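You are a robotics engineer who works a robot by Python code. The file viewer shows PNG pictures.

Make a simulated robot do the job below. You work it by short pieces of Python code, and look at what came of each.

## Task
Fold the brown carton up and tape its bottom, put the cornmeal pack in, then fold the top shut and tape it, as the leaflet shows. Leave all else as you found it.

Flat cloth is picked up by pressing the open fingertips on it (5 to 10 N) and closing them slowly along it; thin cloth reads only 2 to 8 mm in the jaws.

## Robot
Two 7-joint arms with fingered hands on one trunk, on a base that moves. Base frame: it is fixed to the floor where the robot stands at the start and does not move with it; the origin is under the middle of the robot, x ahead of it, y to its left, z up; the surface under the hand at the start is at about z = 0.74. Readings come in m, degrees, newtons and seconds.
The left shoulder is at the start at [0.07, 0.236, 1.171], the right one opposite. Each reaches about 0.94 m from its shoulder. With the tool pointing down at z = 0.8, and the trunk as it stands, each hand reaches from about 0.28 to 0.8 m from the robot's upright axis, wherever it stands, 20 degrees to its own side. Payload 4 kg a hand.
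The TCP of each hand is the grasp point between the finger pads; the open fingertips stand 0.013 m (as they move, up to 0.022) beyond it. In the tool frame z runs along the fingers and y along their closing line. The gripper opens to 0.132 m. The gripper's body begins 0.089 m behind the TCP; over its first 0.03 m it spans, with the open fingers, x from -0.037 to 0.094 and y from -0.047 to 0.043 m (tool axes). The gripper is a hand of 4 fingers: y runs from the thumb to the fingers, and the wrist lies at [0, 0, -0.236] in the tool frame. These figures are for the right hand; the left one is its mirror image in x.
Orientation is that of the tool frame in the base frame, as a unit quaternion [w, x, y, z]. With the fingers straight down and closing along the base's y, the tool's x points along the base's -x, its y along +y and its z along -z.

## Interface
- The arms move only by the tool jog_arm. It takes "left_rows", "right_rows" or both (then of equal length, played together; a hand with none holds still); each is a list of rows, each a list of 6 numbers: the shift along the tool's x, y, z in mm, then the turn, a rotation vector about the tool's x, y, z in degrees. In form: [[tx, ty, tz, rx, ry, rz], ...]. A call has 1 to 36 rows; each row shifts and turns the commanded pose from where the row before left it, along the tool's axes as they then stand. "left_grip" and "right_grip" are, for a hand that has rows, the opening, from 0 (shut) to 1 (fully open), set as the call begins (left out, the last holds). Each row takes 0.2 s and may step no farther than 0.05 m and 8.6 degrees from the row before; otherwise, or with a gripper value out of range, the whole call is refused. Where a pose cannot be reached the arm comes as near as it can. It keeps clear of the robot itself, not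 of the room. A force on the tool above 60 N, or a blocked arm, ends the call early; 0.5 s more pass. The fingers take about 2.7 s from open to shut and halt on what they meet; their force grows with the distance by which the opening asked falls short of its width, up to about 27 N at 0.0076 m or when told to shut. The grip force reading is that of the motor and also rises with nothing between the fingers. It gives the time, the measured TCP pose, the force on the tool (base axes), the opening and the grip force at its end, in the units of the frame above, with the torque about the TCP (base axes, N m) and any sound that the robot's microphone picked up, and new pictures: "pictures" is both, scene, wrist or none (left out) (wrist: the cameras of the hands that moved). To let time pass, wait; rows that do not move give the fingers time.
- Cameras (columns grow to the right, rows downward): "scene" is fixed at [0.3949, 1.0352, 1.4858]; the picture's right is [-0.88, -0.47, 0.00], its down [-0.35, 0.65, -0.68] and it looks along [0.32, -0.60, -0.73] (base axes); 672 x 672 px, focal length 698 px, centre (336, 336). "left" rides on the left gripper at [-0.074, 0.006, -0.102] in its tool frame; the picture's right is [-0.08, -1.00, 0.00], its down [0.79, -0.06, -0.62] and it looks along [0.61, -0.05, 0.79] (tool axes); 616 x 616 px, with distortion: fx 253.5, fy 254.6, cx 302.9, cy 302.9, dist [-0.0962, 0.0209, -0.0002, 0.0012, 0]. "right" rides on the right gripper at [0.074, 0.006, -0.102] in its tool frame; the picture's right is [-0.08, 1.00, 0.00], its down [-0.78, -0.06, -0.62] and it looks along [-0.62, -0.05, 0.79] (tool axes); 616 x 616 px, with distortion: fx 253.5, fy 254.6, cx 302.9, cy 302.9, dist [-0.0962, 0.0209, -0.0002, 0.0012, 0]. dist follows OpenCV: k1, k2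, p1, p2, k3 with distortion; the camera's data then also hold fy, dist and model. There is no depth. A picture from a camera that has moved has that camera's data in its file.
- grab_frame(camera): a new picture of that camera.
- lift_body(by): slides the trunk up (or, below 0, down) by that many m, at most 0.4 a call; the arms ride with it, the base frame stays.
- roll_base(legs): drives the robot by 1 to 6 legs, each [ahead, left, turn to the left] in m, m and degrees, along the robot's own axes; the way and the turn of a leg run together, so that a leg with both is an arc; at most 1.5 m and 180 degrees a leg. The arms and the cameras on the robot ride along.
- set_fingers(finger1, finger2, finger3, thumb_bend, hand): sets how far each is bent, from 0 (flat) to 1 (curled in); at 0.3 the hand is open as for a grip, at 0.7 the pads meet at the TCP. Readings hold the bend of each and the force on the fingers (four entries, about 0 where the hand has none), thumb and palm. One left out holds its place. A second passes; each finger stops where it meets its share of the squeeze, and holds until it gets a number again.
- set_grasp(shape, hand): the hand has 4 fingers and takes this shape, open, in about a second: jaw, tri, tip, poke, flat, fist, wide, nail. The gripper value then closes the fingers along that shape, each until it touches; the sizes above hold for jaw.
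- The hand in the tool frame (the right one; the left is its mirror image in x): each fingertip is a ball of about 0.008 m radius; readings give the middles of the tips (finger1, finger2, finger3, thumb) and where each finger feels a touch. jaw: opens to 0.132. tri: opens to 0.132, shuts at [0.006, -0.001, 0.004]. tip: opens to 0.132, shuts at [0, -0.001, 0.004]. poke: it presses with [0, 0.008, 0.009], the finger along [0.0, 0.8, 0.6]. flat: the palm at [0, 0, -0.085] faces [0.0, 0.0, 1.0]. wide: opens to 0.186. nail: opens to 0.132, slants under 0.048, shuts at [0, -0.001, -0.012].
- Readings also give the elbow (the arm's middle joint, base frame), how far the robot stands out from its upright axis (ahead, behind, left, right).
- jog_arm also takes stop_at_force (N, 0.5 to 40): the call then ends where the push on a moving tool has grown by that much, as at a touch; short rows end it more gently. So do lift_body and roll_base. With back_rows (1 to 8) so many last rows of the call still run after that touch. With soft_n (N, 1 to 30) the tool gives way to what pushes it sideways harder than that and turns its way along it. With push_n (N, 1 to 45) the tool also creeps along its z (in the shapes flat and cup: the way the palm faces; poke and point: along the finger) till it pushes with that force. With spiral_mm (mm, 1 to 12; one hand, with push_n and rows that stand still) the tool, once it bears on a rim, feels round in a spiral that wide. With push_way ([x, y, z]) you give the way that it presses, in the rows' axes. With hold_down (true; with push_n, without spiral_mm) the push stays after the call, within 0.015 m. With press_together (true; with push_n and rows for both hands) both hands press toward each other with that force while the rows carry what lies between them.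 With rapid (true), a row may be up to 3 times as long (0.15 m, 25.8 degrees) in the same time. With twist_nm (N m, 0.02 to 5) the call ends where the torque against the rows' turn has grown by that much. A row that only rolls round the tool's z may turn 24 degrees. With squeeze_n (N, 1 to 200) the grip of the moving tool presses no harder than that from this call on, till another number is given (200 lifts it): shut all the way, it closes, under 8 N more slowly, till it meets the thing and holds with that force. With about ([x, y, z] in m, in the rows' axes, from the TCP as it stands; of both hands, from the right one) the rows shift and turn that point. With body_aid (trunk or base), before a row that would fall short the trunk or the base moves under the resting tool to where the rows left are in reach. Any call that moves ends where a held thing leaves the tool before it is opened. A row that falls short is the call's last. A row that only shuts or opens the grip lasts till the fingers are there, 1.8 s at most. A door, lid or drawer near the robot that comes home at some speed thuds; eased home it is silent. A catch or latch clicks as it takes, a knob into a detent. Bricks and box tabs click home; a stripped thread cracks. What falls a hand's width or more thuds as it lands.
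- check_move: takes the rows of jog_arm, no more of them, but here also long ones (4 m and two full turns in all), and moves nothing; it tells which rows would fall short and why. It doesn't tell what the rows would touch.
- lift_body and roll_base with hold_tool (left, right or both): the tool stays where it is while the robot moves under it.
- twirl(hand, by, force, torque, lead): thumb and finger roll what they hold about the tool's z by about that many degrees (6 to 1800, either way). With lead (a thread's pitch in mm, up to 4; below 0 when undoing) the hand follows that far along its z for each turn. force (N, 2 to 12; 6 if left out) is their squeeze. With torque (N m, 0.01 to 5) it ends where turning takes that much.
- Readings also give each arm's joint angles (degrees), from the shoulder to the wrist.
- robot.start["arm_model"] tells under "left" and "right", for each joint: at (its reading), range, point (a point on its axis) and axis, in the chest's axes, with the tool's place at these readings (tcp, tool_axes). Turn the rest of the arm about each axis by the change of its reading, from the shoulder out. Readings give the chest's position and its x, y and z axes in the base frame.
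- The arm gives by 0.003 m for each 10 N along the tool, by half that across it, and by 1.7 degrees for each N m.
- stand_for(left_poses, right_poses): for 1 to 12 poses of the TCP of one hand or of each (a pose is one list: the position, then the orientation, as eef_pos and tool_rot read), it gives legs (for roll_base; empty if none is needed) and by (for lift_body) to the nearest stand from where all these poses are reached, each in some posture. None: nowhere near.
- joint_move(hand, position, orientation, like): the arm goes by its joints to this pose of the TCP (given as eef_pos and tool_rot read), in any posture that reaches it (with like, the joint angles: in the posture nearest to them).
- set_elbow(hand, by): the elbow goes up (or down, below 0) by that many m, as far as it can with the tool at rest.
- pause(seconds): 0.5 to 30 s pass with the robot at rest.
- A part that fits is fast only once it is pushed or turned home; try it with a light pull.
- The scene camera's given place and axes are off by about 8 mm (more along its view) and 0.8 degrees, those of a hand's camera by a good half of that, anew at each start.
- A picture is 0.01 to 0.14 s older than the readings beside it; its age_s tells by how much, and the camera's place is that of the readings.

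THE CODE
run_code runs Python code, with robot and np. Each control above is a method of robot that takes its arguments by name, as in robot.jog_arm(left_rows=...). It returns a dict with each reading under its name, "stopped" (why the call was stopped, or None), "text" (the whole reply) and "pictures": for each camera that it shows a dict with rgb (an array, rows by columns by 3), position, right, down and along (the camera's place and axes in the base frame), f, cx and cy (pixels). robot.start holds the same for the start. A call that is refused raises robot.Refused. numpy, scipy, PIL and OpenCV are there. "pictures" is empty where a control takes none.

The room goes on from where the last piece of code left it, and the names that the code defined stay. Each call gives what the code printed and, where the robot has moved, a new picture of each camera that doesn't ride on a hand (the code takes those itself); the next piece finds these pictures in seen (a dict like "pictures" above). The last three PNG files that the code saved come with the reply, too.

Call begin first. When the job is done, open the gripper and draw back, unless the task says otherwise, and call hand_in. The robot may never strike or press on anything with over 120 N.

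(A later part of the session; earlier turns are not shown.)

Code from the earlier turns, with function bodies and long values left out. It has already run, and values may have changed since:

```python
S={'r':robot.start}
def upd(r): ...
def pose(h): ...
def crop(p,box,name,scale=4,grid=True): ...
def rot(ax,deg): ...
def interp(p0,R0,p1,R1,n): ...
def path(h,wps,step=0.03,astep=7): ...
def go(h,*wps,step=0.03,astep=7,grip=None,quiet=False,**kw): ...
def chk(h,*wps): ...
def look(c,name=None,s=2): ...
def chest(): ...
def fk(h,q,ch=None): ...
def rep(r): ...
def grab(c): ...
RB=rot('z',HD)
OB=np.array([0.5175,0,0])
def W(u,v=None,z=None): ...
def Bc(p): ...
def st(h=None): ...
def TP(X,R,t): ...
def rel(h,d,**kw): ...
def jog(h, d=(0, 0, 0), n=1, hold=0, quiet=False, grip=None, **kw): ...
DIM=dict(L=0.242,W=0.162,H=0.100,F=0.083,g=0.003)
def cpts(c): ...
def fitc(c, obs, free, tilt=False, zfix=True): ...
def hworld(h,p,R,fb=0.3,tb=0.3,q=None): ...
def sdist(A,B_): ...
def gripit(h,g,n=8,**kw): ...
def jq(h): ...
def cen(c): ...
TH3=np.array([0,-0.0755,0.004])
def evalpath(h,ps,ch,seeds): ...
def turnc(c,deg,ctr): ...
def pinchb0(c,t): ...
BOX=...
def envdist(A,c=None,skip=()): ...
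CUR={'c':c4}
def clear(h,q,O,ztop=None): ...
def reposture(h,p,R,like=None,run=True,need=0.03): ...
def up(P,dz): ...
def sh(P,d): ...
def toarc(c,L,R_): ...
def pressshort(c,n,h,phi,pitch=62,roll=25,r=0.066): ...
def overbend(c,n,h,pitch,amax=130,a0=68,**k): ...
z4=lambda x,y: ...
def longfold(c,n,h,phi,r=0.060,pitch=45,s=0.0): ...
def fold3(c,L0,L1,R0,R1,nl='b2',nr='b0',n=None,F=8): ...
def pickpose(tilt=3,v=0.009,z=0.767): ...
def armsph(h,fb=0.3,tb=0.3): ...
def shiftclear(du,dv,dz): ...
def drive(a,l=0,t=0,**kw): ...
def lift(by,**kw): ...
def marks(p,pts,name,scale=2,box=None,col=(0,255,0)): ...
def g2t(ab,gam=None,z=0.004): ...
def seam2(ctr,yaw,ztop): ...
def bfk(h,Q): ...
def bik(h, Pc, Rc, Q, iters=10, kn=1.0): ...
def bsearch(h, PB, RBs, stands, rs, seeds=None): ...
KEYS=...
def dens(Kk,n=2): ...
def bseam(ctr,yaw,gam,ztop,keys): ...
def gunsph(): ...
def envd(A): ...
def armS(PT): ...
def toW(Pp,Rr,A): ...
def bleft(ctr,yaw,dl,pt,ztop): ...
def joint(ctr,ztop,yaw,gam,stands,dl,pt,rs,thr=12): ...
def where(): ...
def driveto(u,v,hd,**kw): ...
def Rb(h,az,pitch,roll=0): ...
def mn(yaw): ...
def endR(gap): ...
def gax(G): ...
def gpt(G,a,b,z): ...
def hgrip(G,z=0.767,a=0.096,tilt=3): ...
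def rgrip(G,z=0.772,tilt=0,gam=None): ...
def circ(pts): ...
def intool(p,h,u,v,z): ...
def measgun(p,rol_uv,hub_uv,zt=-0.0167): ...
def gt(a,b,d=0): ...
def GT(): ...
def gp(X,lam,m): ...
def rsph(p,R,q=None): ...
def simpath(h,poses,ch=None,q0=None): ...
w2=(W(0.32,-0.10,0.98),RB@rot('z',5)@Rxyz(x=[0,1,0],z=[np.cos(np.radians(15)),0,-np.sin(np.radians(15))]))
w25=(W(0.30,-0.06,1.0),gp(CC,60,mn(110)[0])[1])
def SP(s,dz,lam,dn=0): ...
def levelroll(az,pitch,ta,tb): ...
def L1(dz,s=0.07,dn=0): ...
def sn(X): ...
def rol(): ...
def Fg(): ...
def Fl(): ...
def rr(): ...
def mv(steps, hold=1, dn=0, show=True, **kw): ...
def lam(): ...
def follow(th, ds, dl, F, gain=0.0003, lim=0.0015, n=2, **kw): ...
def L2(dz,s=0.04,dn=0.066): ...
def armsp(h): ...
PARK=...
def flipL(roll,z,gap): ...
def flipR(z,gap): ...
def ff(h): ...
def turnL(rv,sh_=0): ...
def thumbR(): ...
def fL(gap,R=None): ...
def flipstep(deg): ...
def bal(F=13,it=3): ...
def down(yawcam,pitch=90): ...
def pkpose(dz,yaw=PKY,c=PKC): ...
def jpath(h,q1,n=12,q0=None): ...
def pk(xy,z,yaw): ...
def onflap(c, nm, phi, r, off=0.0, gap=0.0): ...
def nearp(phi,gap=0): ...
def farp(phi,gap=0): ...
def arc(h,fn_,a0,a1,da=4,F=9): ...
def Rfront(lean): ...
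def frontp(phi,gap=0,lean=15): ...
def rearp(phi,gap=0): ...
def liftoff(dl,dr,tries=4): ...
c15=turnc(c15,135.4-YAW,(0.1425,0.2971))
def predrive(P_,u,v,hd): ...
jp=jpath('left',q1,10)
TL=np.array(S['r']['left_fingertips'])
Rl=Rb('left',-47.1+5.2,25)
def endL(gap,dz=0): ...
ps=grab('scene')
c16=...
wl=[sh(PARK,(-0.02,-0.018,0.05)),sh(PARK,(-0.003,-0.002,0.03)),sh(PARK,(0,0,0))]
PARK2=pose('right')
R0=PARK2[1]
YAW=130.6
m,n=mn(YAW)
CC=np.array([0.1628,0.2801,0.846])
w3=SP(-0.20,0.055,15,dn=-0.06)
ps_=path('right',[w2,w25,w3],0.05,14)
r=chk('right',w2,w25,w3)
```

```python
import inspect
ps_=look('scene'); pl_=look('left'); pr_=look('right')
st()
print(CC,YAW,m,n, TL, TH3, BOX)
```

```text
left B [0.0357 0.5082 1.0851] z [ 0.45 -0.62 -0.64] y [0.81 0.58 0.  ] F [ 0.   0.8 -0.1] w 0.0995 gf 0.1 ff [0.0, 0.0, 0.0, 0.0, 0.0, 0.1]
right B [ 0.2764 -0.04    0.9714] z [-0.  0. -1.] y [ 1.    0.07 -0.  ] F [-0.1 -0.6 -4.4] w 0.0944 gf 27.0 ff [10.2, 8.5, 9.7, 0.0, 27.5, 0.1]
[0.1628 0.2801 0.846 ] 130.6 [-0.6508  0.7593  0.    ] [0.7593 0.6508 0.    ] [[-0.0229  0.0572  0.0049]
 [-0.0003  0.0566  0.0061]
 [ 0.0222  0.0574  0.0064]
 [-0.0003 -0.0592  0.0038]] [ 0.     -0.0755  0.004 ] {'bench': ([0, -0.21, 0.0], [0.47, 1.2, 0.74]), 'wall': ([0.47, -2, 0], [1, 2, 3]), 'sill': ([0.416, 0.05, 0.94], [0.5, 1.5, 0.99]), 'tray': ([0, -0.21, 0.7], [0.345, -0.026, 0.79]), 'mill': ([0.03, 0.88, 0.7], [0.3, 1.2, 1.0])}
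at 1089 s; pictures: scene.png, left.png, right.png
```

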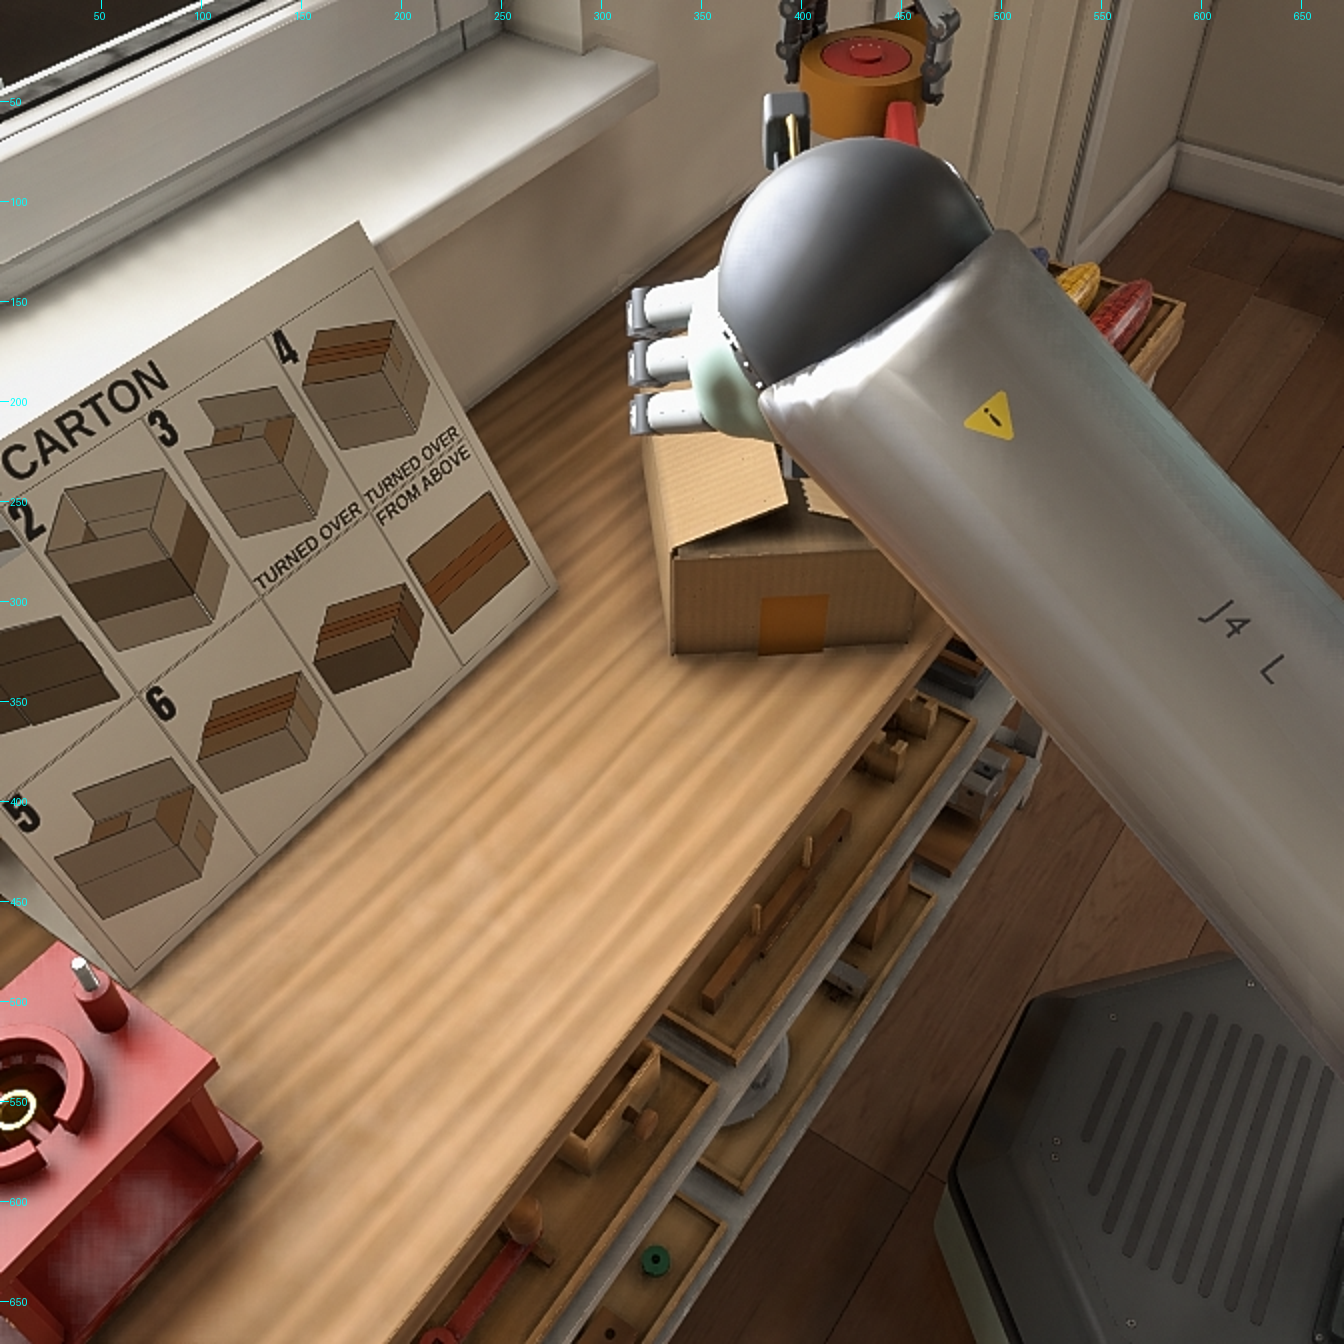

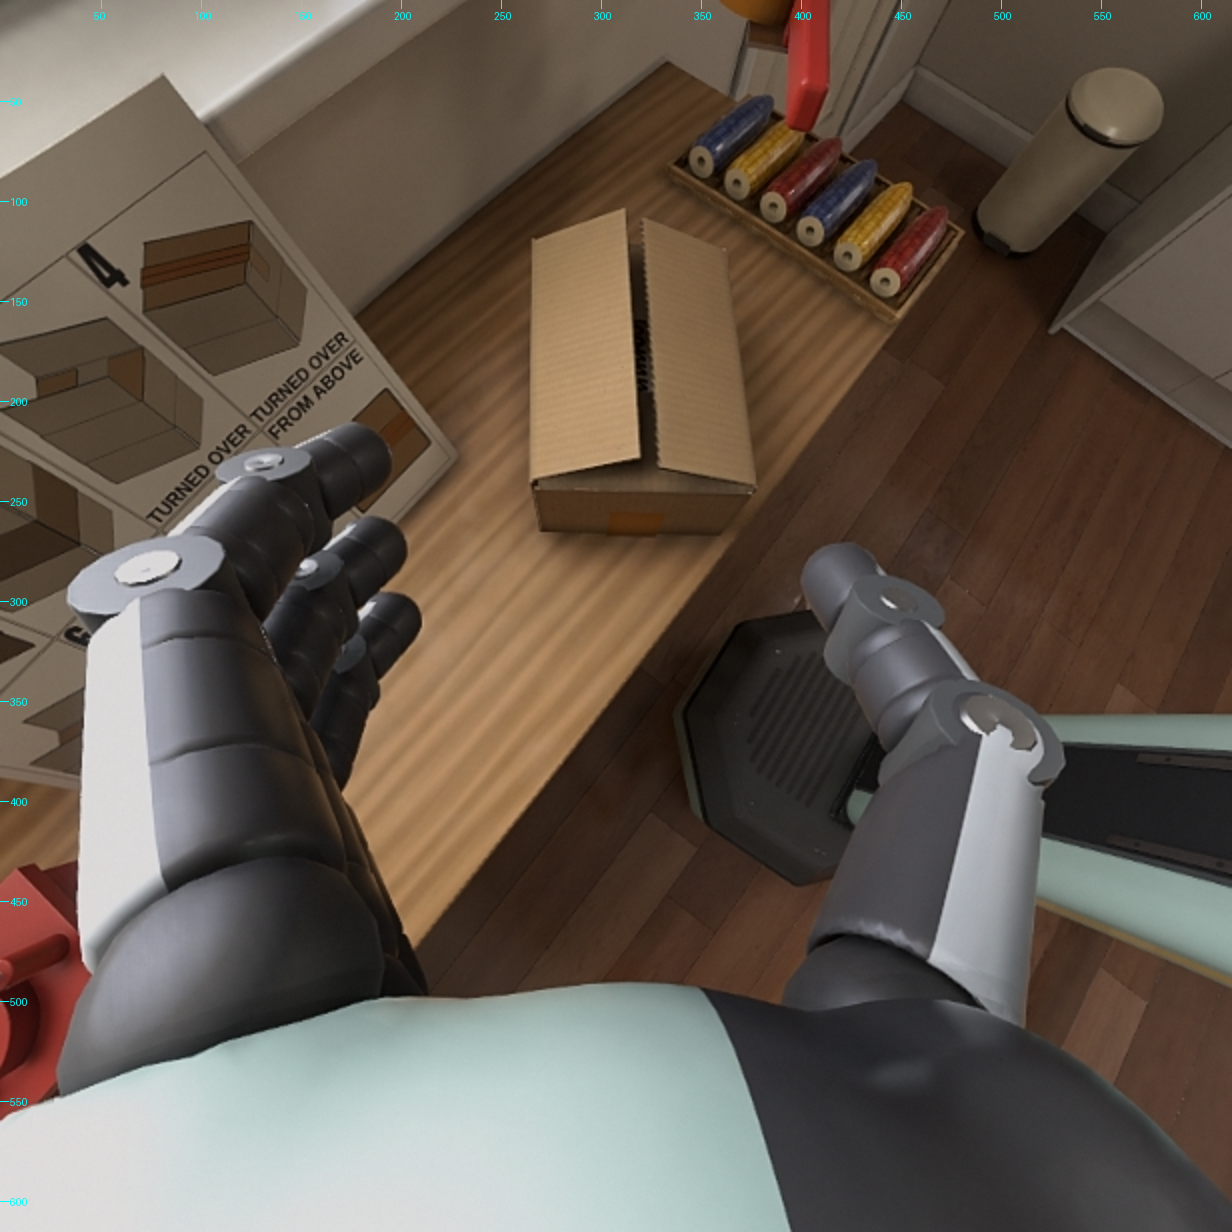

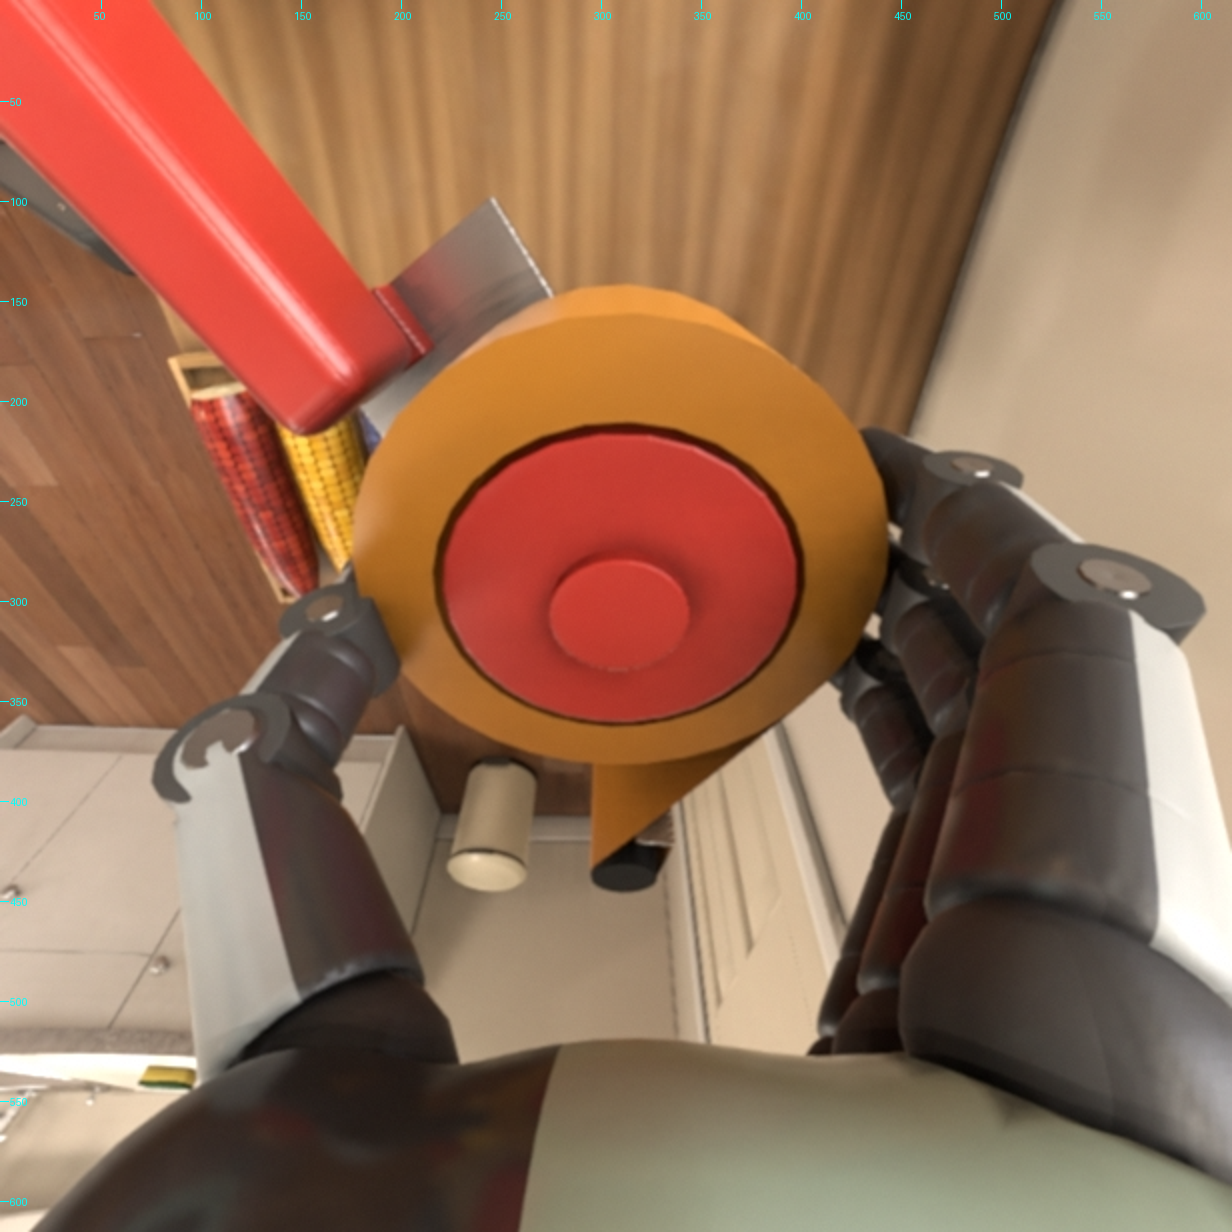

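```python
for w in (w2,w25,w3): print(Bc(w[0]), (RB.T@w[1][:,2]).round(2))
poses=path('right',[w2,w25,w3],0.025,6)
qs=simpath('right',poses)
print([envdist(rsph(p,R,q),c16) for (p,R),(q,mg) in zip(poses,qs)][::3])
go('right',w2,w25,w3,step=0.025,astep=6)
print(jq('right')); rr(); print(lam())
ps_=look('scene'); pl_=look('left'); pr_=look('right')
```

```text
[ 0.32 -0.1   0.98] [ 0.96  0.08 -0.26]
[ 0.3  -0.06  1.  ] [0.94 0.34 0.  ]
[0.2622 0.0589 1.0162] [0.76 0.65 0.  ]
[(0.093, 'w1', 56), (0.076, 'w1', 56), (0.077, 'w0', 56), (0.098, 'tray', 55), (0.087, 'tray', 55), (0.101, 'wall', 63), (0.104, 'wall', 63), (0.104, 'tray', 63), (0.094, 'tray', 63), (0.091, 'tray', 63), (0.094, 'sill', 59)]
right B [0.2631 0.0588 1.0134] z [ 0.76  0.65 -0.  ] y [ 0.63 -0.74 -0.24] F [-0.3  0.1 -4.5] w 0.0938 gf 27.6 ff [10.4, 8.6, 11.2, 0.0, 28.0, 0.1]
[ 35.9  55.2 -83.4  78.5  37.1  22.2 172.2]
roller [-0.2012 -0.0597  0.052 ] Fg [ 0.3 -0.2 -0.2] Fl [-0.2 -0.2 -0.1] T [ 0.04 -0.02  0.  ] [10.4, 8.6, 11.2, 0.0, 28.0, 0.1] 
15.242715501403055
at 1096 s; pictures: scene, scene.png, left.png, right.png
```

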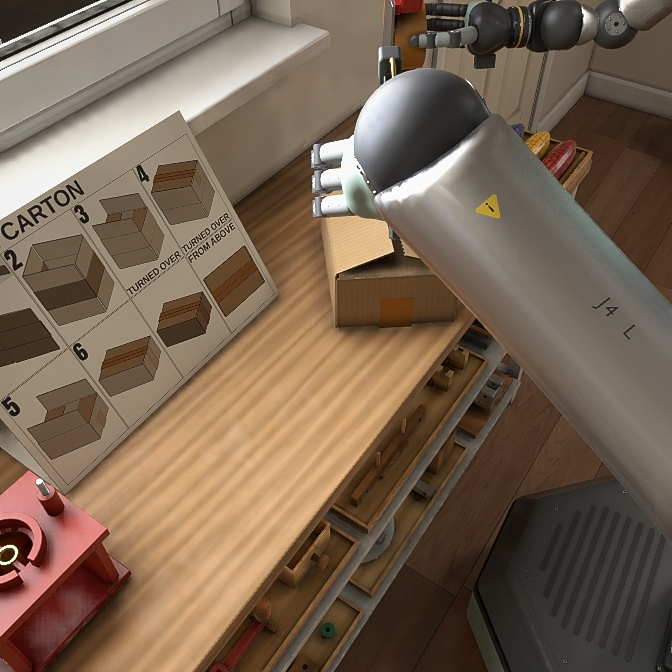

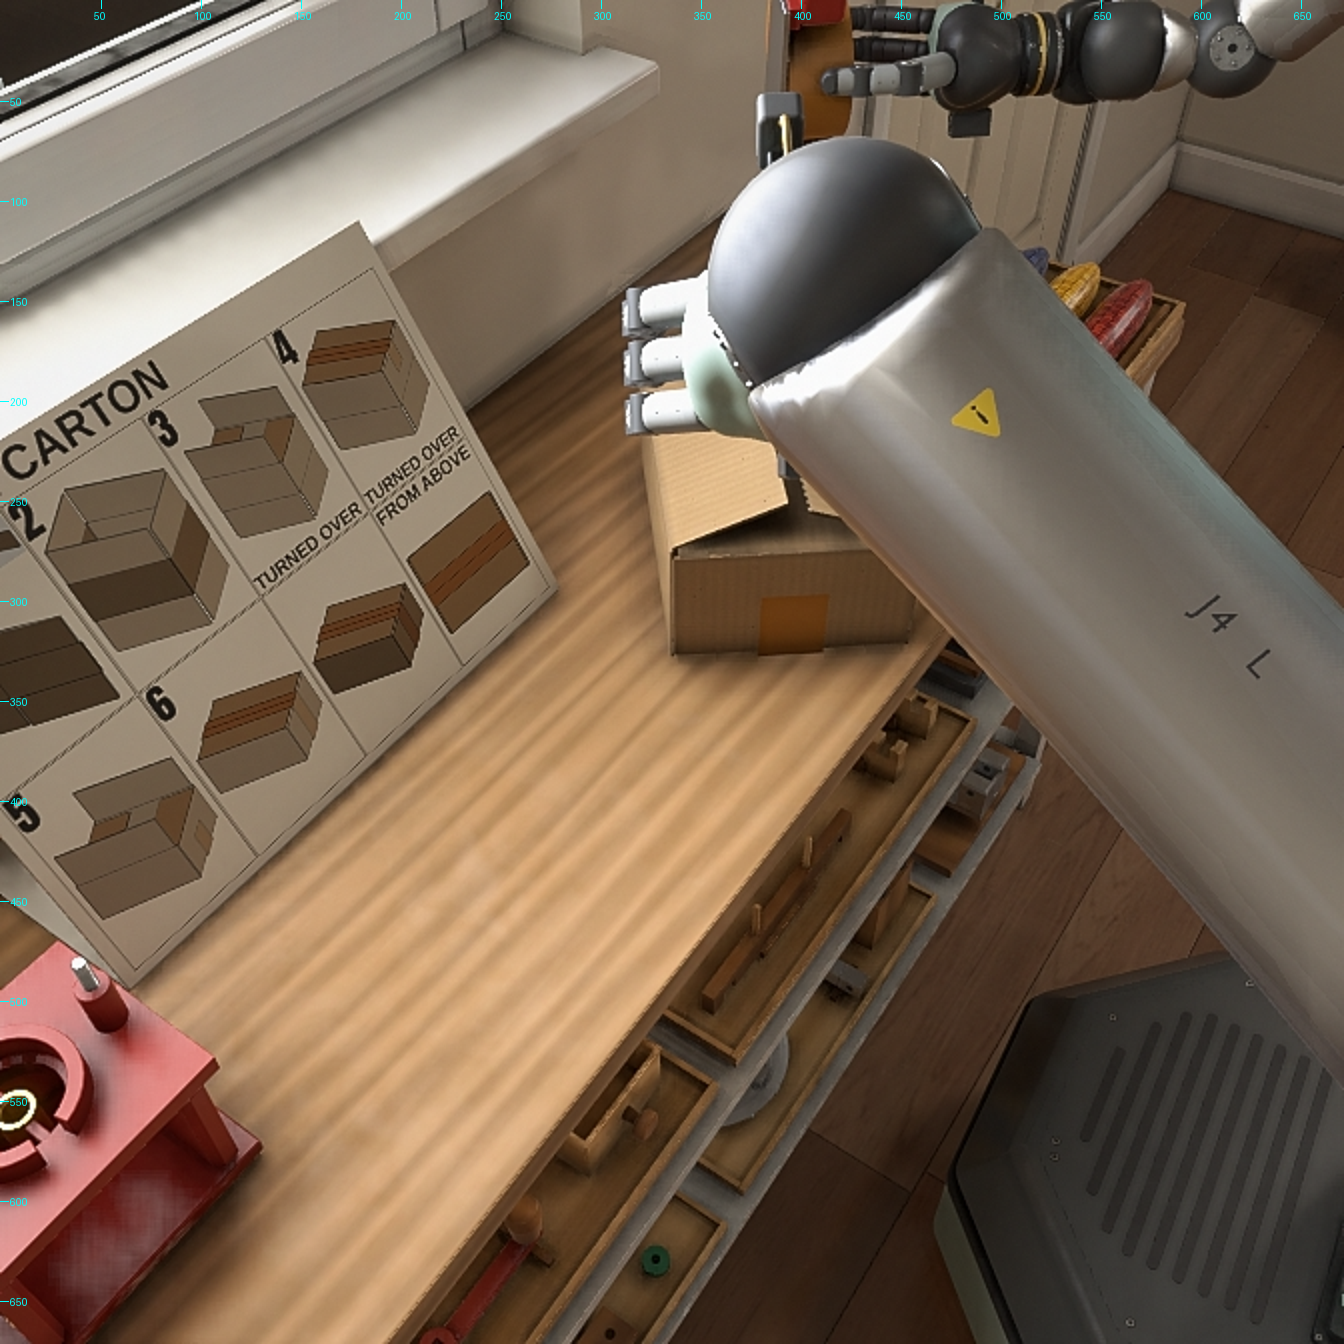

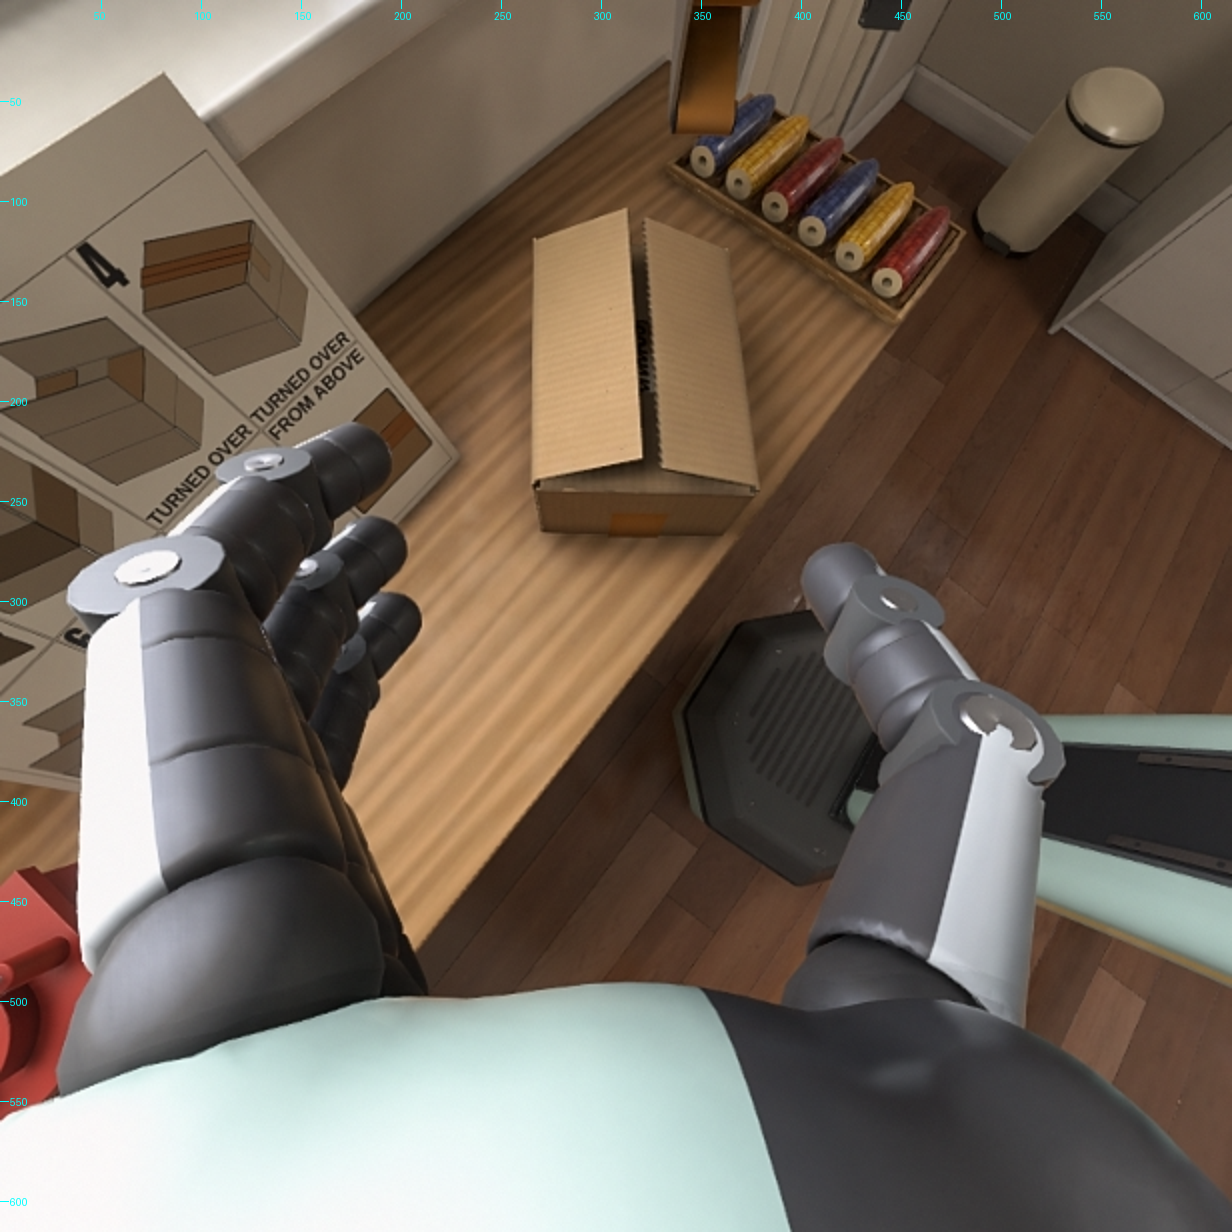

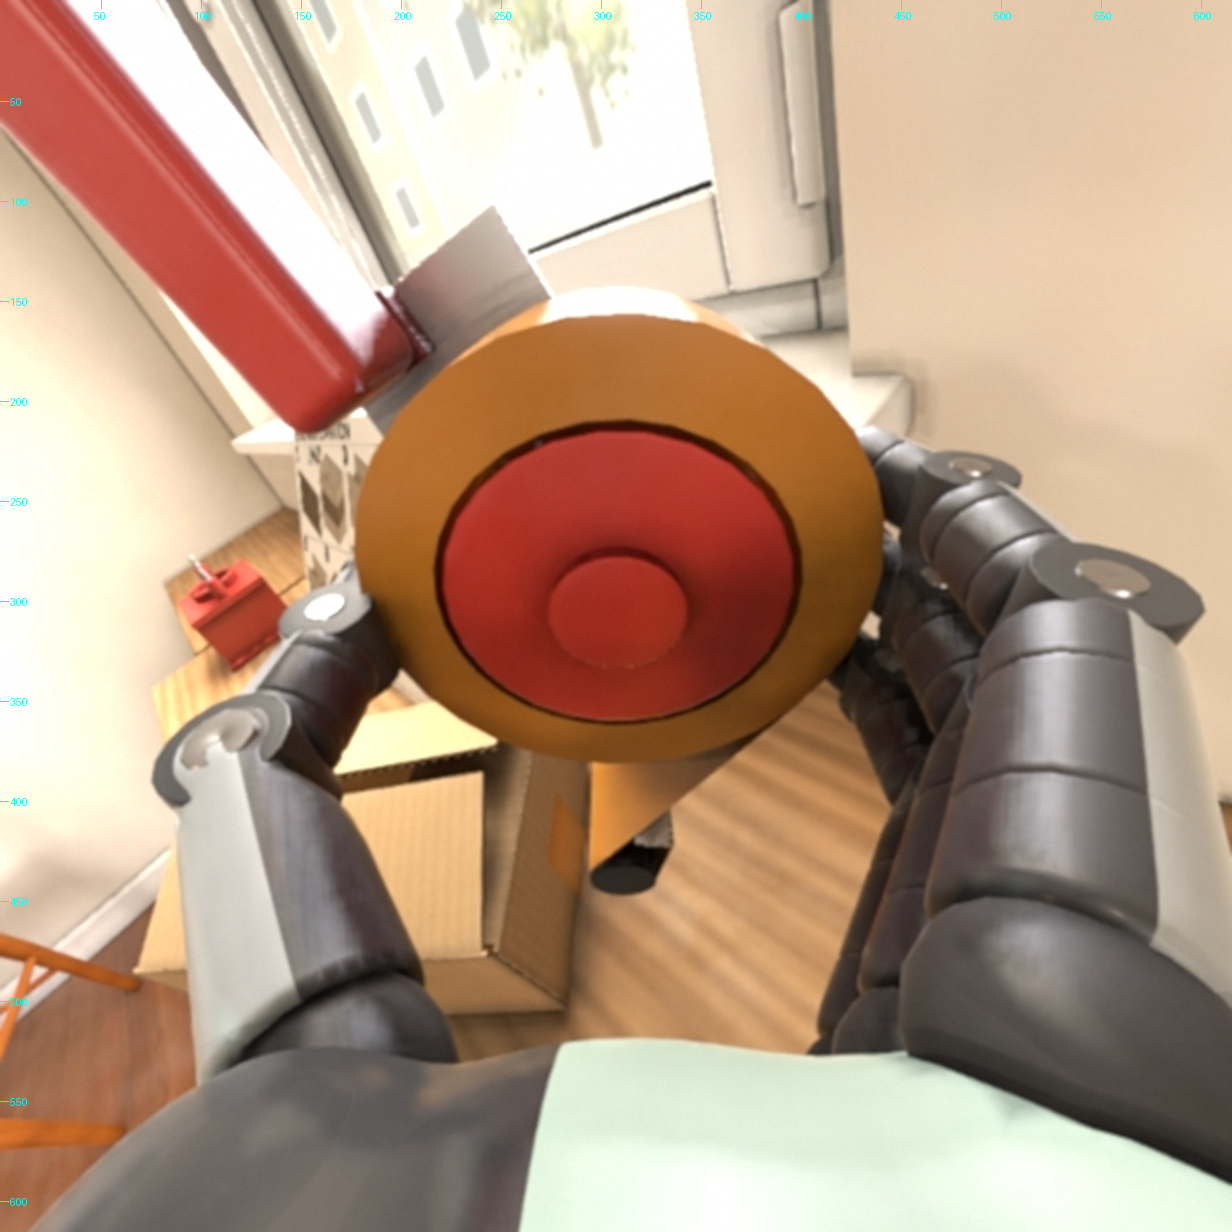

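```python
am=robot.start['arm_model']['right']
print([ (j['range']) for j in am['joints']] if 'joints' in am else am)
print(S['r']['right_elbow'] if 'right_elbow' in S['r'] else [k for k in S['r']])
where()
chk('right',SP(-0.155,-0.05,-15),*[SP(*k) for k in KEYS]);
```

```text
{'at': [118.47, 3.89, -109.2, 95.5, -70.19, 26.56, 91.46], 'range': [[-66.0, 170.0], [-23.0, 147.0], [-147.0, 147.0], [2.0, 144.0], [-84.0, 84.0], [-115.0, 115.0], [-172.0, 172.0]], 'point': [[0.0668, -0.1644, 0.0002], [0.0668, -0.2376, 0.0], [0.1581, -0.2448, 0.0498], [0.3777, -0.2319, 0.158], [0.4418, 0.0335, 0.0879], [0.4772, 0.0345, 0.0178], [0.4775, 0.0346, -0.0372]], 'axis': [[0.0, -1.0, -0.0018], [0.4791, 0.0016, -0.8778], [0.8757, -0.0687, 0.4779], [-0.4328, 0.3266, 0.8402], [0.8922, 0.0219, 0.4511], [-0.0254, 0.9997, 0.0018], [0.0044, 0.0019, -1.0]], 'slides': [False, False, False, False, False, False, False], 'tcp': [0.4783, 0.035, -0.2185], 'tool_axes': [[-1.0, 0.0001, -0.0044], [0.0, 1.0, 0.0019], [0.0044, 0.0019, -1.0]]}
[0.3228, -0.1907, 1.227]
base at [-0.406  0.278] hd 3.7 chest z 1.4047
15 rows: every row is in reach
right fingertips at the last pose, as now bent (base frame): [[0.672, 0.313, 0.931], [0.674, 0.311, 0.907], [0.669, 0.318, 0.885], [0.608, 0.407, 0.916]]
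at 1096 s; pictures: scene
```

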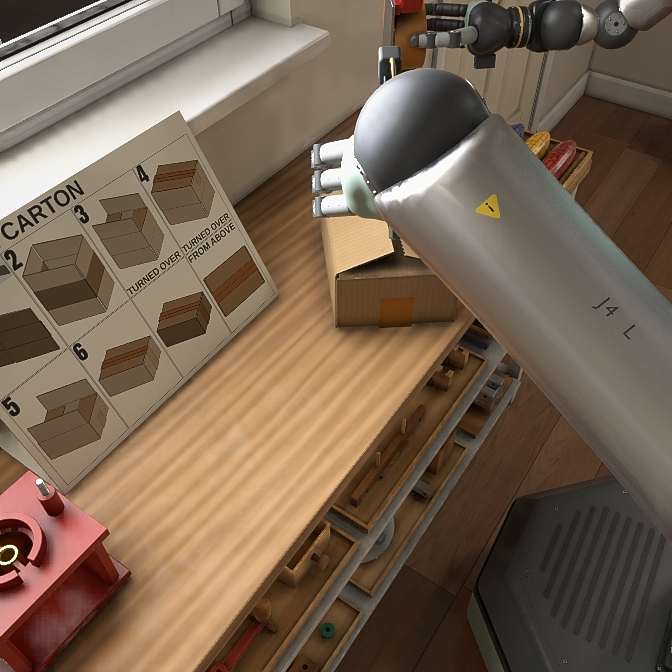

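```python
print(Bc(S['r']['right_elbow']))
r=upd(robot.set_elbow(hand='right',by=-0.08)); rep(r); print(jq('right'),Bc(S['r']['right_elbow'])); st('right')
print(envdist(armsp('right'),c16))
```

```text
[-0.1714 -0.2119  1.227 ]
[  8.1  43.9 -28.1  81.5  -5.1  27.8 143.8] [-0.2421 -0.1813  1.1506]
right B [0.2639 0.0594 1.0138] z [ 0.76  0.65 -0.01] y [ 0.63 -0.74 -0.24] F [ 0.  -0.1 -3.6] w 0.0937 gf 27.1 ff [10.5, 9.3, 11.4, 0.1, 29.0, 0.0]
(0.203, 'tray', 0)
at 1097 s; pictures: scene
```

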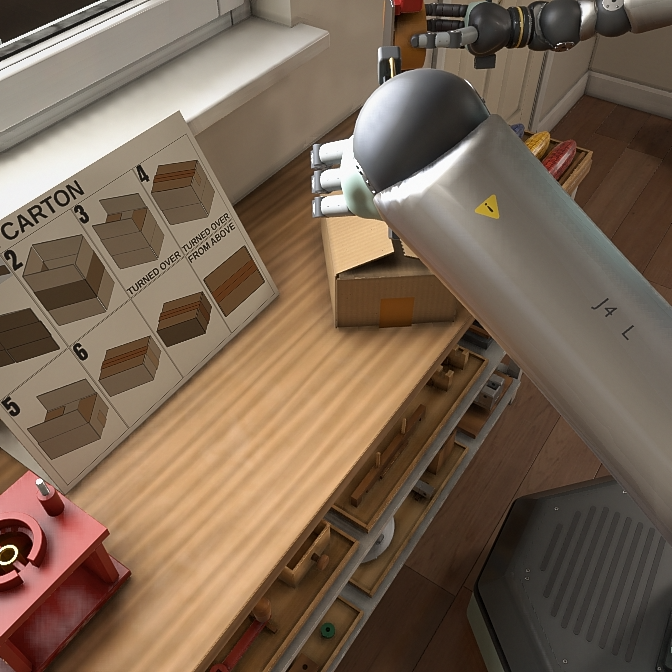

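```python
c_,C_=chest()
wps=[SP(-0.175,-0.05,-10),SP(-0.147,-0.05,-15),SP(-0.136,-0.005,-10),SP(-0.12,0.012,5),SP(-0.04,0.012,15),SP(0.0,0.012,30),SP(0.102,0.012,60),SP(0.136,0,95),SP(0.136,-0.058,100),SP(0.136,-0.058,43)]
for dz in (0,-0.045,-0.085):
    P0=pose('right'); prev=P0; out=[]; q0=jq('right')
    print('dz',dz)
    for w in wps:
        ps=interp(*prev,*w,12); qs=simpath('right',ps,(c_+[0,0,dz],C_),q0); q0=qs[-1][0]; prev=w
        print('  ',q0.round(0),round(float(qs[-1][1]),1),envdist(rsph(*w)))
```

```text
dz 0
   [ 34.  20. -37.  20. -17.  56. 149.] 17.9 (0.042, 'tray', 43)
   [ 31.  19. -31.  24. -24.  52. 146.] 22.4 (0.041, 'bench', 56)
   [ 17.  20. -10.  53. -36.  31. 134.] 38.0 (0.061, 'sill', 51)
   [  8.  21. -11.  72. -28.  23. 127.] 44.5 (0.09, 'sill', 52)
   [ -1.  22. -21.  87. -14.  16. 120.] 44.7 (0.108, 'bench', 56)
   [ -3.  24. -35.  94.   1.  12. 107.] 47.4 (0.109, 'bench', 56)
   [ -4.  18. -57.  95.  22.   9.  69.] 40.7 (0.11, 'bench', 56)
   [ -4.   7. -66.  76.  31.  19.  35.] 30.2 (0.093, 'bench', 56)
   [ -4.  -1. -59.  56.  26.  33.  30.] 21.5 (0.028, 'bench', 55)
   [ -7.  11. -48.  82.  13.  20.  82.] 34.0 (0.04, 'bench', 56)
dz -0.045
   [ 25.  23. -15.  41. -36.  38. 135.] 37.0 (0.042, 'tray', 43)
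   [ 22.  21. -10.  44. -39.  35. 136.] 36.2 (0.041, 'bench', 56)
   [ 13.  20.  -3.  65. -39.  22. 137.] 35.3 (0.061, 'sill', 51)
   [  6.  22.  -8.  81. -29.  16. 131.] 41.2 (0.09, 'sill', 52)
   [ -2.  24. -19.  96. -14.  10. 123.] 46.5 (0.108, 'bench', 56)
   [ -3.  27. -34. 103.   1.   6. 109.] 41.4 (0.109, 'bench', 56)
   [ -4.  20. -58. 103.  23.   2.  68.] 40.7 (0.11, 'bench', 56)
   [ -4.  11. -67.  87.  32.  12.  32.] 33.6 (0.093, 'bench', 56)
   [ -4.   4. -63.  70.  29.  24.  29.] 27.2 (0.028, 'bench', 55)
   [ -7.  15. -51.  92.  16.  12.  83.] 37.8 (0.04, 'bench', 56)
dz -0.085
   [ 20.  23.  -8.  54. -39.  28. 137.] 34.6 (0.042, 'tray', 43)
   [ 17.  20.  -3.  56. -42.  25. 138.] 34.1 (0.041, 'bench', 56)
   [ 11.  19.   1.  74. -41.  16. 140.] 31.9 (0.061, 'sill', 51)
   [  5.  23.  -5.  88. -31.  11. 134.] 37.9 (0.09, 'sill', 52)
   [ -3.  25. -18. 103. -15.   4. 126.] 41.3 (0.108, 'bench', 56)
   [ -3.  29. -33. 109.   1.  -0. 111.] 34.7 (0.109, 'bench', 56)
   [ -3.  22. -58. 110.  23.  -4.  67.] 33.7 (0.11, 'bench', 56)
   [ -3.  13. -68.  95.  32.   6.  29.] 35.7 (0.093, 'bench', 56)
   [ -5.   8. -65.  80.  30.  17.  27.] 30.9 (0.028, 'bench', 55)
   [ -7.  17. -53. 100.  18.   6.  83.] 40.4 (0.04, 'bench', 56)
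at 1097 s; pictures: none, as the robot has not moved
```

```python
P=up(pose('right'),-0.06); print(envdist(rsph(*P),c16))
lift(-0.06)
gripit('left',0.27)
print([k for k in S['r'] if k.startswith('left')])
p,R=pose('left'); TL=(np.array(S['r']['left_fingertips'])-p)@R; print(TL.round(4))
az=YAW-180-8; rl=levelroll(az,48,TL[2],TL[3]); RL1=Rb('left',az,48,rl); print(rl)
print(DIM)
for s in (0.07,0.05):
    P=L1(0,s); tips=[sn(Bc(P[0]+P[1]@t)) for t in TL]; print(np.array(tips))
    ps=interp(*pose('left'),*P,10); qs=simpath('left',ps); q=qs[-1][0]
    print(q.round(0),qs[-1][1],envdist(hworld('left',*P,0.52,0.52,q)))
    for k in [(-0.136,-0.005,-10),(-0.12,0.012,5),(-0.04,0.012,15),(-0.02,0.012,15)]:
        print(k,sdist(hworld('left',*P,0.52,0.52,q),rsph(*SP(*k))))
```

```text
(0.064, 'b1', 56)
chest [-0.4036  0.2743  1.3474]
left B [0.0368 0.5081 1.0249] z [ 0.45 -0.62 -0.64] y [0.81 0.59 0.  ] F [0.5 0.4 1.2] w 0.0349 gf 0.0 ff [0.0, 0.0, 0.0, 0.0, 0.0, 0.0]
['left_eef_pos', 'left_tool_rot', 'left_ft_force', 'left_mean force', 'left_torque', 'left_grip_width', 'left_grip_force', 'left_shape', 'left_bend', 'left_finger forces', 'left_fingertips', 'left_joint angles', 'left_elbow', "left joints allow a turn about the tool's z of"]
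[[ 0.7198 -0.7899  0.7275]
 [ 0.7124 -0.7691  0.7365]
 [ 0.7052 -0.7494  0.7442]
 [ 0.6827 -0.7953  0.7728]]
-12.32453090885776
{'L': 0.241, 'W': 0.168, 'H': 0.099, 'F': 0.085, 'g': 0.003}
[[ 0.1095 -0.0174  0.0166]
 [ 0.0984  0.0032  0.0118]
 [ 0.0884  0.0228  0.008 ]
 [ 0.0516 -0.0228  0.008 ]]
[ 115.   36. -123.   27.   -0.   83.  172.] -661.66292562117 (-0.047, 'wall', 40)
(-0.136, -0.005, -10) (0.724, 49, 49)
(-0.12, 0.012, 5) (0.634, 49, 49)
(-0.04, 0.012, 15) (0.525, 50, 49)
(-0.02, 0.012, 15) (0.509, 50, 49)
[[ 0.0895 -0.0174  0.0166]
 [ 0.0784  0.0032  0.0118]
 [ 0.0684  0.0228  0.008 ]
 [ 0.0316 -0.0228  0.008 ]]
[ 115.   35. -124.   27.   -0.   82.  172.] -664.7358964732074 (-0.047, 'wall', 40)
(-0.136, -0.005, -10) (0.719, 48, 49)
(-0.12, 0.012, 5) (0.629, 49, 49)
(-0.04, 0.012, 15) (0.522, 50, 49)
(-0.02, 0.012, 15) (0.505, 50, 49)
at 1103 s; pictures: scene
```

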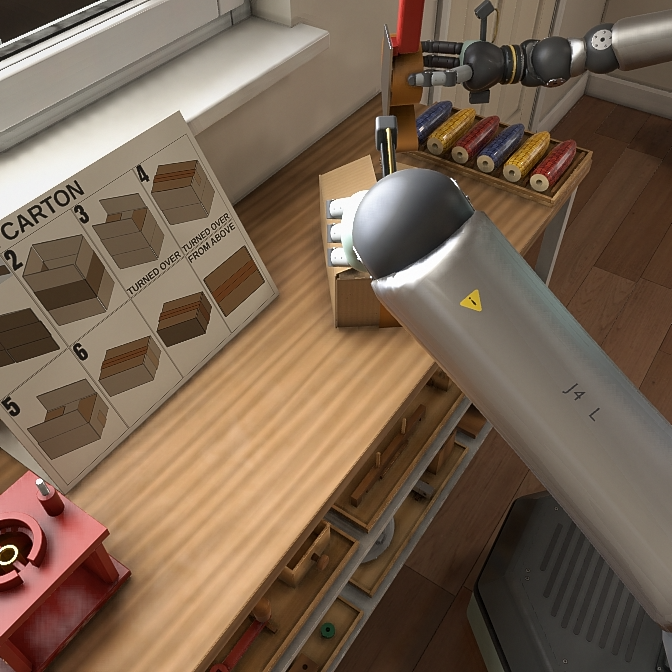

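```python
TL=np.array(S['r']['left_fingertips']); print(TL.round(4), S['r']['left_bend'])
az=YAW-180-8; rl=levelroll(az,48,TL[2],TL[3]); RL1=Rb('left',az,48,rl); print(rl)
for s in (0.07,0.05):
    P=L1(0,s); tips=[sn(Bc(P[0]+P[1]@t)) for t in TL]; print(np.array(tips))
    ps=interp(*pose('left'),*P,10); qs=simpath('left',ps); q=qs[-1][0]
    print(q.round(0),qs[-1][1],envdist(hworld('left',*P,0.52,0.52,q)))
    for k in [(-0.136,-0.005,-10),(-0.12,0.012,5),(-0.04,0.012,15),(-0.02,0.012,15)]:
        print(k,sdist(hworld('left',*P,0.52,0.52,q),rsph(*SP(*k))))
chk('left',L1(0.06),L1(0));
```

```text
[[-0.0239  0.0254  0.0049]
 [ 0.      0.0255  0.0049]
 [ 0.0223  0.026   0.0056]
 [ 0.0002 -0.0282  0.0046]] [0.59, 0.6, 0.59, 0.59]
23.270345765972184
[[ 0.0372  0.006   0.0368]
 [ 0.052   0.0177  0.0221]
 [ 0.0652  0.0289  0.008 ]
 [ 0.0748 -0.0289  0.008 ]]
[ 31.  36. -56.  99. -43. -24. 116.] 40.55830542680924 (0.104, 'bench', 27)
(-0.136, -0.005, -10) (0.154, 0, 56)
(-0.12, 0.012, 5) (0.133, 0, 56)
(-0.04, 0.012, 15) (0.052, 0, 56)
(-0.02, 0.012, 15) (0.032, 0, 56)
[[ 0.0172  0.006   0.0368]
 [ 0.032   0.0177  0.0221]
 [ 0.0452  0.0289  0.008 ]
 [ 0.0548 -0.0289  0.008 ]]
[ 33.  34. -57.  96. -44. -24. 117.] 40.497557472129806 (0.104, 'bench', 27)
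(-0.136, -0.005, -10) (0.134, 0, 56)
(-0.12, 0.012, 5) (0.113, 0, 56)
(-0.04, 0.012, 15) (0.032, 0, 56)
(-0.02, 0.012, 15) (0.013, 0, 56)
3 rows: every row is in reach
left fingertips at the last pose, as now bent (base frame): [[0.696, 0.294, 0.882], [0.696, 0.312, 0.867], [0.698, 0.33, 0.853], [0.645, 0.305, 0.854]]
at 1103 s; pictures: scene
```

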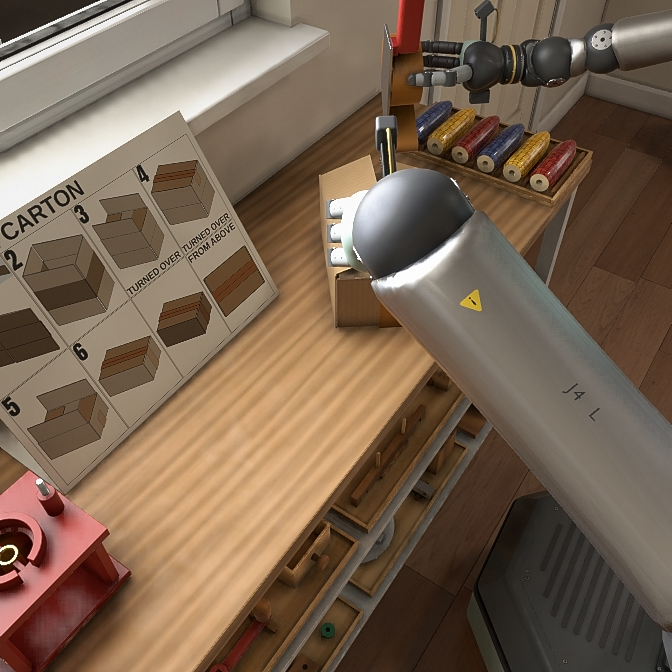

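```python
GP=[(-0.04,0.012,12),(0,0.012,25),(0.04,0.012,40),(0.08,0.012,52),(0.102,0.012,60),(0.125,0.011,75),(0.136,0,93),(0.136,-0.03,98),(0.136,-0.058,100),(0.136,-0.058,70),(0.136,-0.058,40),(0.165,-0.058,65),(0.165,0.05,65)]
RS=[]; q0=jq('right'); prev=pose('right')
for k in GP:
    w=SP(*k); qs=simpath('right',interp(*prev,*w,10),None,q0); q0=qs[-1][0]; prev=w; RS.append(rsph(*w,q0))
res=[]
for s in (0.04,0.02,0.0):
  for daz in (-6,-14,-22):
    for pit in (46,56):
      for fb in (0.3,0.7):
        RL2=Rb('left',YAW-180+daz,pit); P=L2(0,s)
        qs=simpath('left',interp(*pose('left'),*P,10)); q=qs[-1][0]
        A=hworld('left',*P,fb,0.3,q); Aarm=armS((fk('left',q)[2]-OB)@RB)
        e=envdist(A); e2=envdist(Aarm); d=min(sdist(np.vstack([A,Aarm]),B)[0] for B in RS)
        print(s,daz,pit,fb,e,e2,d,round(float(qs[-1][1])))
```

```text
0.04 -6 46 0.3 (0.004, 'leaflet', 0) (0.218, 'mill', 3) 0.026 36
0.04 -6 46 0.7 (0.049, 'leaflet', 12) (0.218, 'mill', 3) 0.026 36
0.04 -6 56 0.3 (0.002, 'leaflet', 0) (0.222, 'leaflet', 0) 0.026 29
0.04 -6 56 0.7 (0.049, 'leaflet', 3) (0.222, 'leaflet', 0) 0.026 29
0.04 -14 46 0.3 (-0.006, 'leaflet', 18) (0.209, 'leaflet', 0) 0.026 34
0.04 -14 46 0.7 (0.041, 'leaflet', 21) (0.209, 'leaflet', 0) 0.026 34
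0.04 -14 56 0.3 (-0.004, 'leaflet', 9) (0.205, 'leaflet', 0) 0.026 29
0.04 -14 56 0.7 (0.044, 'leaflet', 21) (0.205, 'leaflet', 0) 0.026 29
0.04 -22 46 0.3 (-0.007, 'leaflet', 19) (0.187, 'leaflet', 0) 0.026 32
0.04 -22 46 0.7 (0.035, 'leaflet', 21) (0.187, 'leaflet', 0) 0.026 32
0.04 -22 56 0.3 (-0.007, 'leaflet', 19) (0.188, 'leaflet', 0) 0.026 28
0.04 -22 56 0.7 (0.037, 'leaflet', 21) (0.188, 'leaflet', 0) 0.026 28
0.02 -6 46 0.3 (-0.007, 'leaflet', 9) (0.219, 'leaflet', 0) 0.023 36
0.02 -6 46 0.7 (0.038, 'leaflet', 21) (0.219, 'leaflet', 0) 0.023 36
0.02 -6 56 0.3 (-0.007, 'leaflet', 9) (0.211, 'leaflet', 0) 0.028 30
0.02 -6 56 0.7 (0.041, 'leaflet', 21) (0.211, 'leaflet', 0) 0.028 30
0.02 -14 46 0.3 (-0.007, 'leaflet', 20) (0.198, 'leaflet', 0) 0.029 34
0.02 -14 46 0.7 (0.032, 'leaflet', 21) (0.198, 'leaflet', 0) 0.029 34
0.02 -14 56 0.3 (-0.007, 'leaflet', 19) (0.194, 'leaflet', 0) 0.029 29
0.02 -14 56 0.7 (0.034, 'leaflet', 21) (0.194, 'leaflet', 0) 0.029 29
0.02 -22 46 0.3 (-0.003, 'leaflet', 22) (0.176, 'leaflet', 0) 0.029 32
0.02 -22 46 0.7 (0.026, 'leaflet', 23) (0.176, 'leaflet', 0) 0.029 32
0.02 -22 56 0.3 (-0.003, 'leaflet', 21) (0.177, 'leaflet', 0) 0.029 28
0.02 -22 56 0.7 (0.029, 'leaflet', 23) (0.177, 'leaflet', 0) 0.029 28
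0.0 -6 46 0.3 (-0.007, 'leaflet', 20) (0.208, 'leaflet', 0) 0.021 37
0.0 -6 46 0.7 (0.031, 'leaflet', 21) (0.208, 'leaflet', 0) 0.021 37
0.0 -6 56 0.3 (-0.007, 'leaflet', 19) (0.2, 'leaflet', 0) 0.026 30
0.0 -6 56 0.7 (0.033, 'leaflet', 21) (0.2, 'leaflet', 0) 0.026 30
0.0 -14 46 0.3 (-0.004, 'leaflet', 22) (0.187, 'leaflet', 0) 0.026 34
0.0 -14 46 0.7 (0.025, 'leaflet', 23) (0.187, 'leaflet', 0) 0.026 34
0.0 -14 56 0.3 (-0.004, 'leaflet', 21) (0.183, 'leaflet', 0) 0.026 29
0.0 -14 56 0.7 (0.028, 'leaflet', 23) (0.183, 'leaflet', 0) 0.026 29
0.0 -22 46 0.3 (0.001, 'leaflet', 23) (0.166, 'leaflet', 0) 0.026 33
0.0 -22 46 0.7 (0.019, 'leaflet', 24) (0.166, 'leaflet', 0) 0.026 33
0.0 -22 56 0.3 (0.005, 'leaflet', 23) (0.168, 'leaflet', 0) 0.026 28
0.0 -22 56 0.7 (0.023, 'leaflet', 24) (0.168, 'leaflet', 0) 0.026 28
at 1103 s; pictures: none, as the robot has not moved
```

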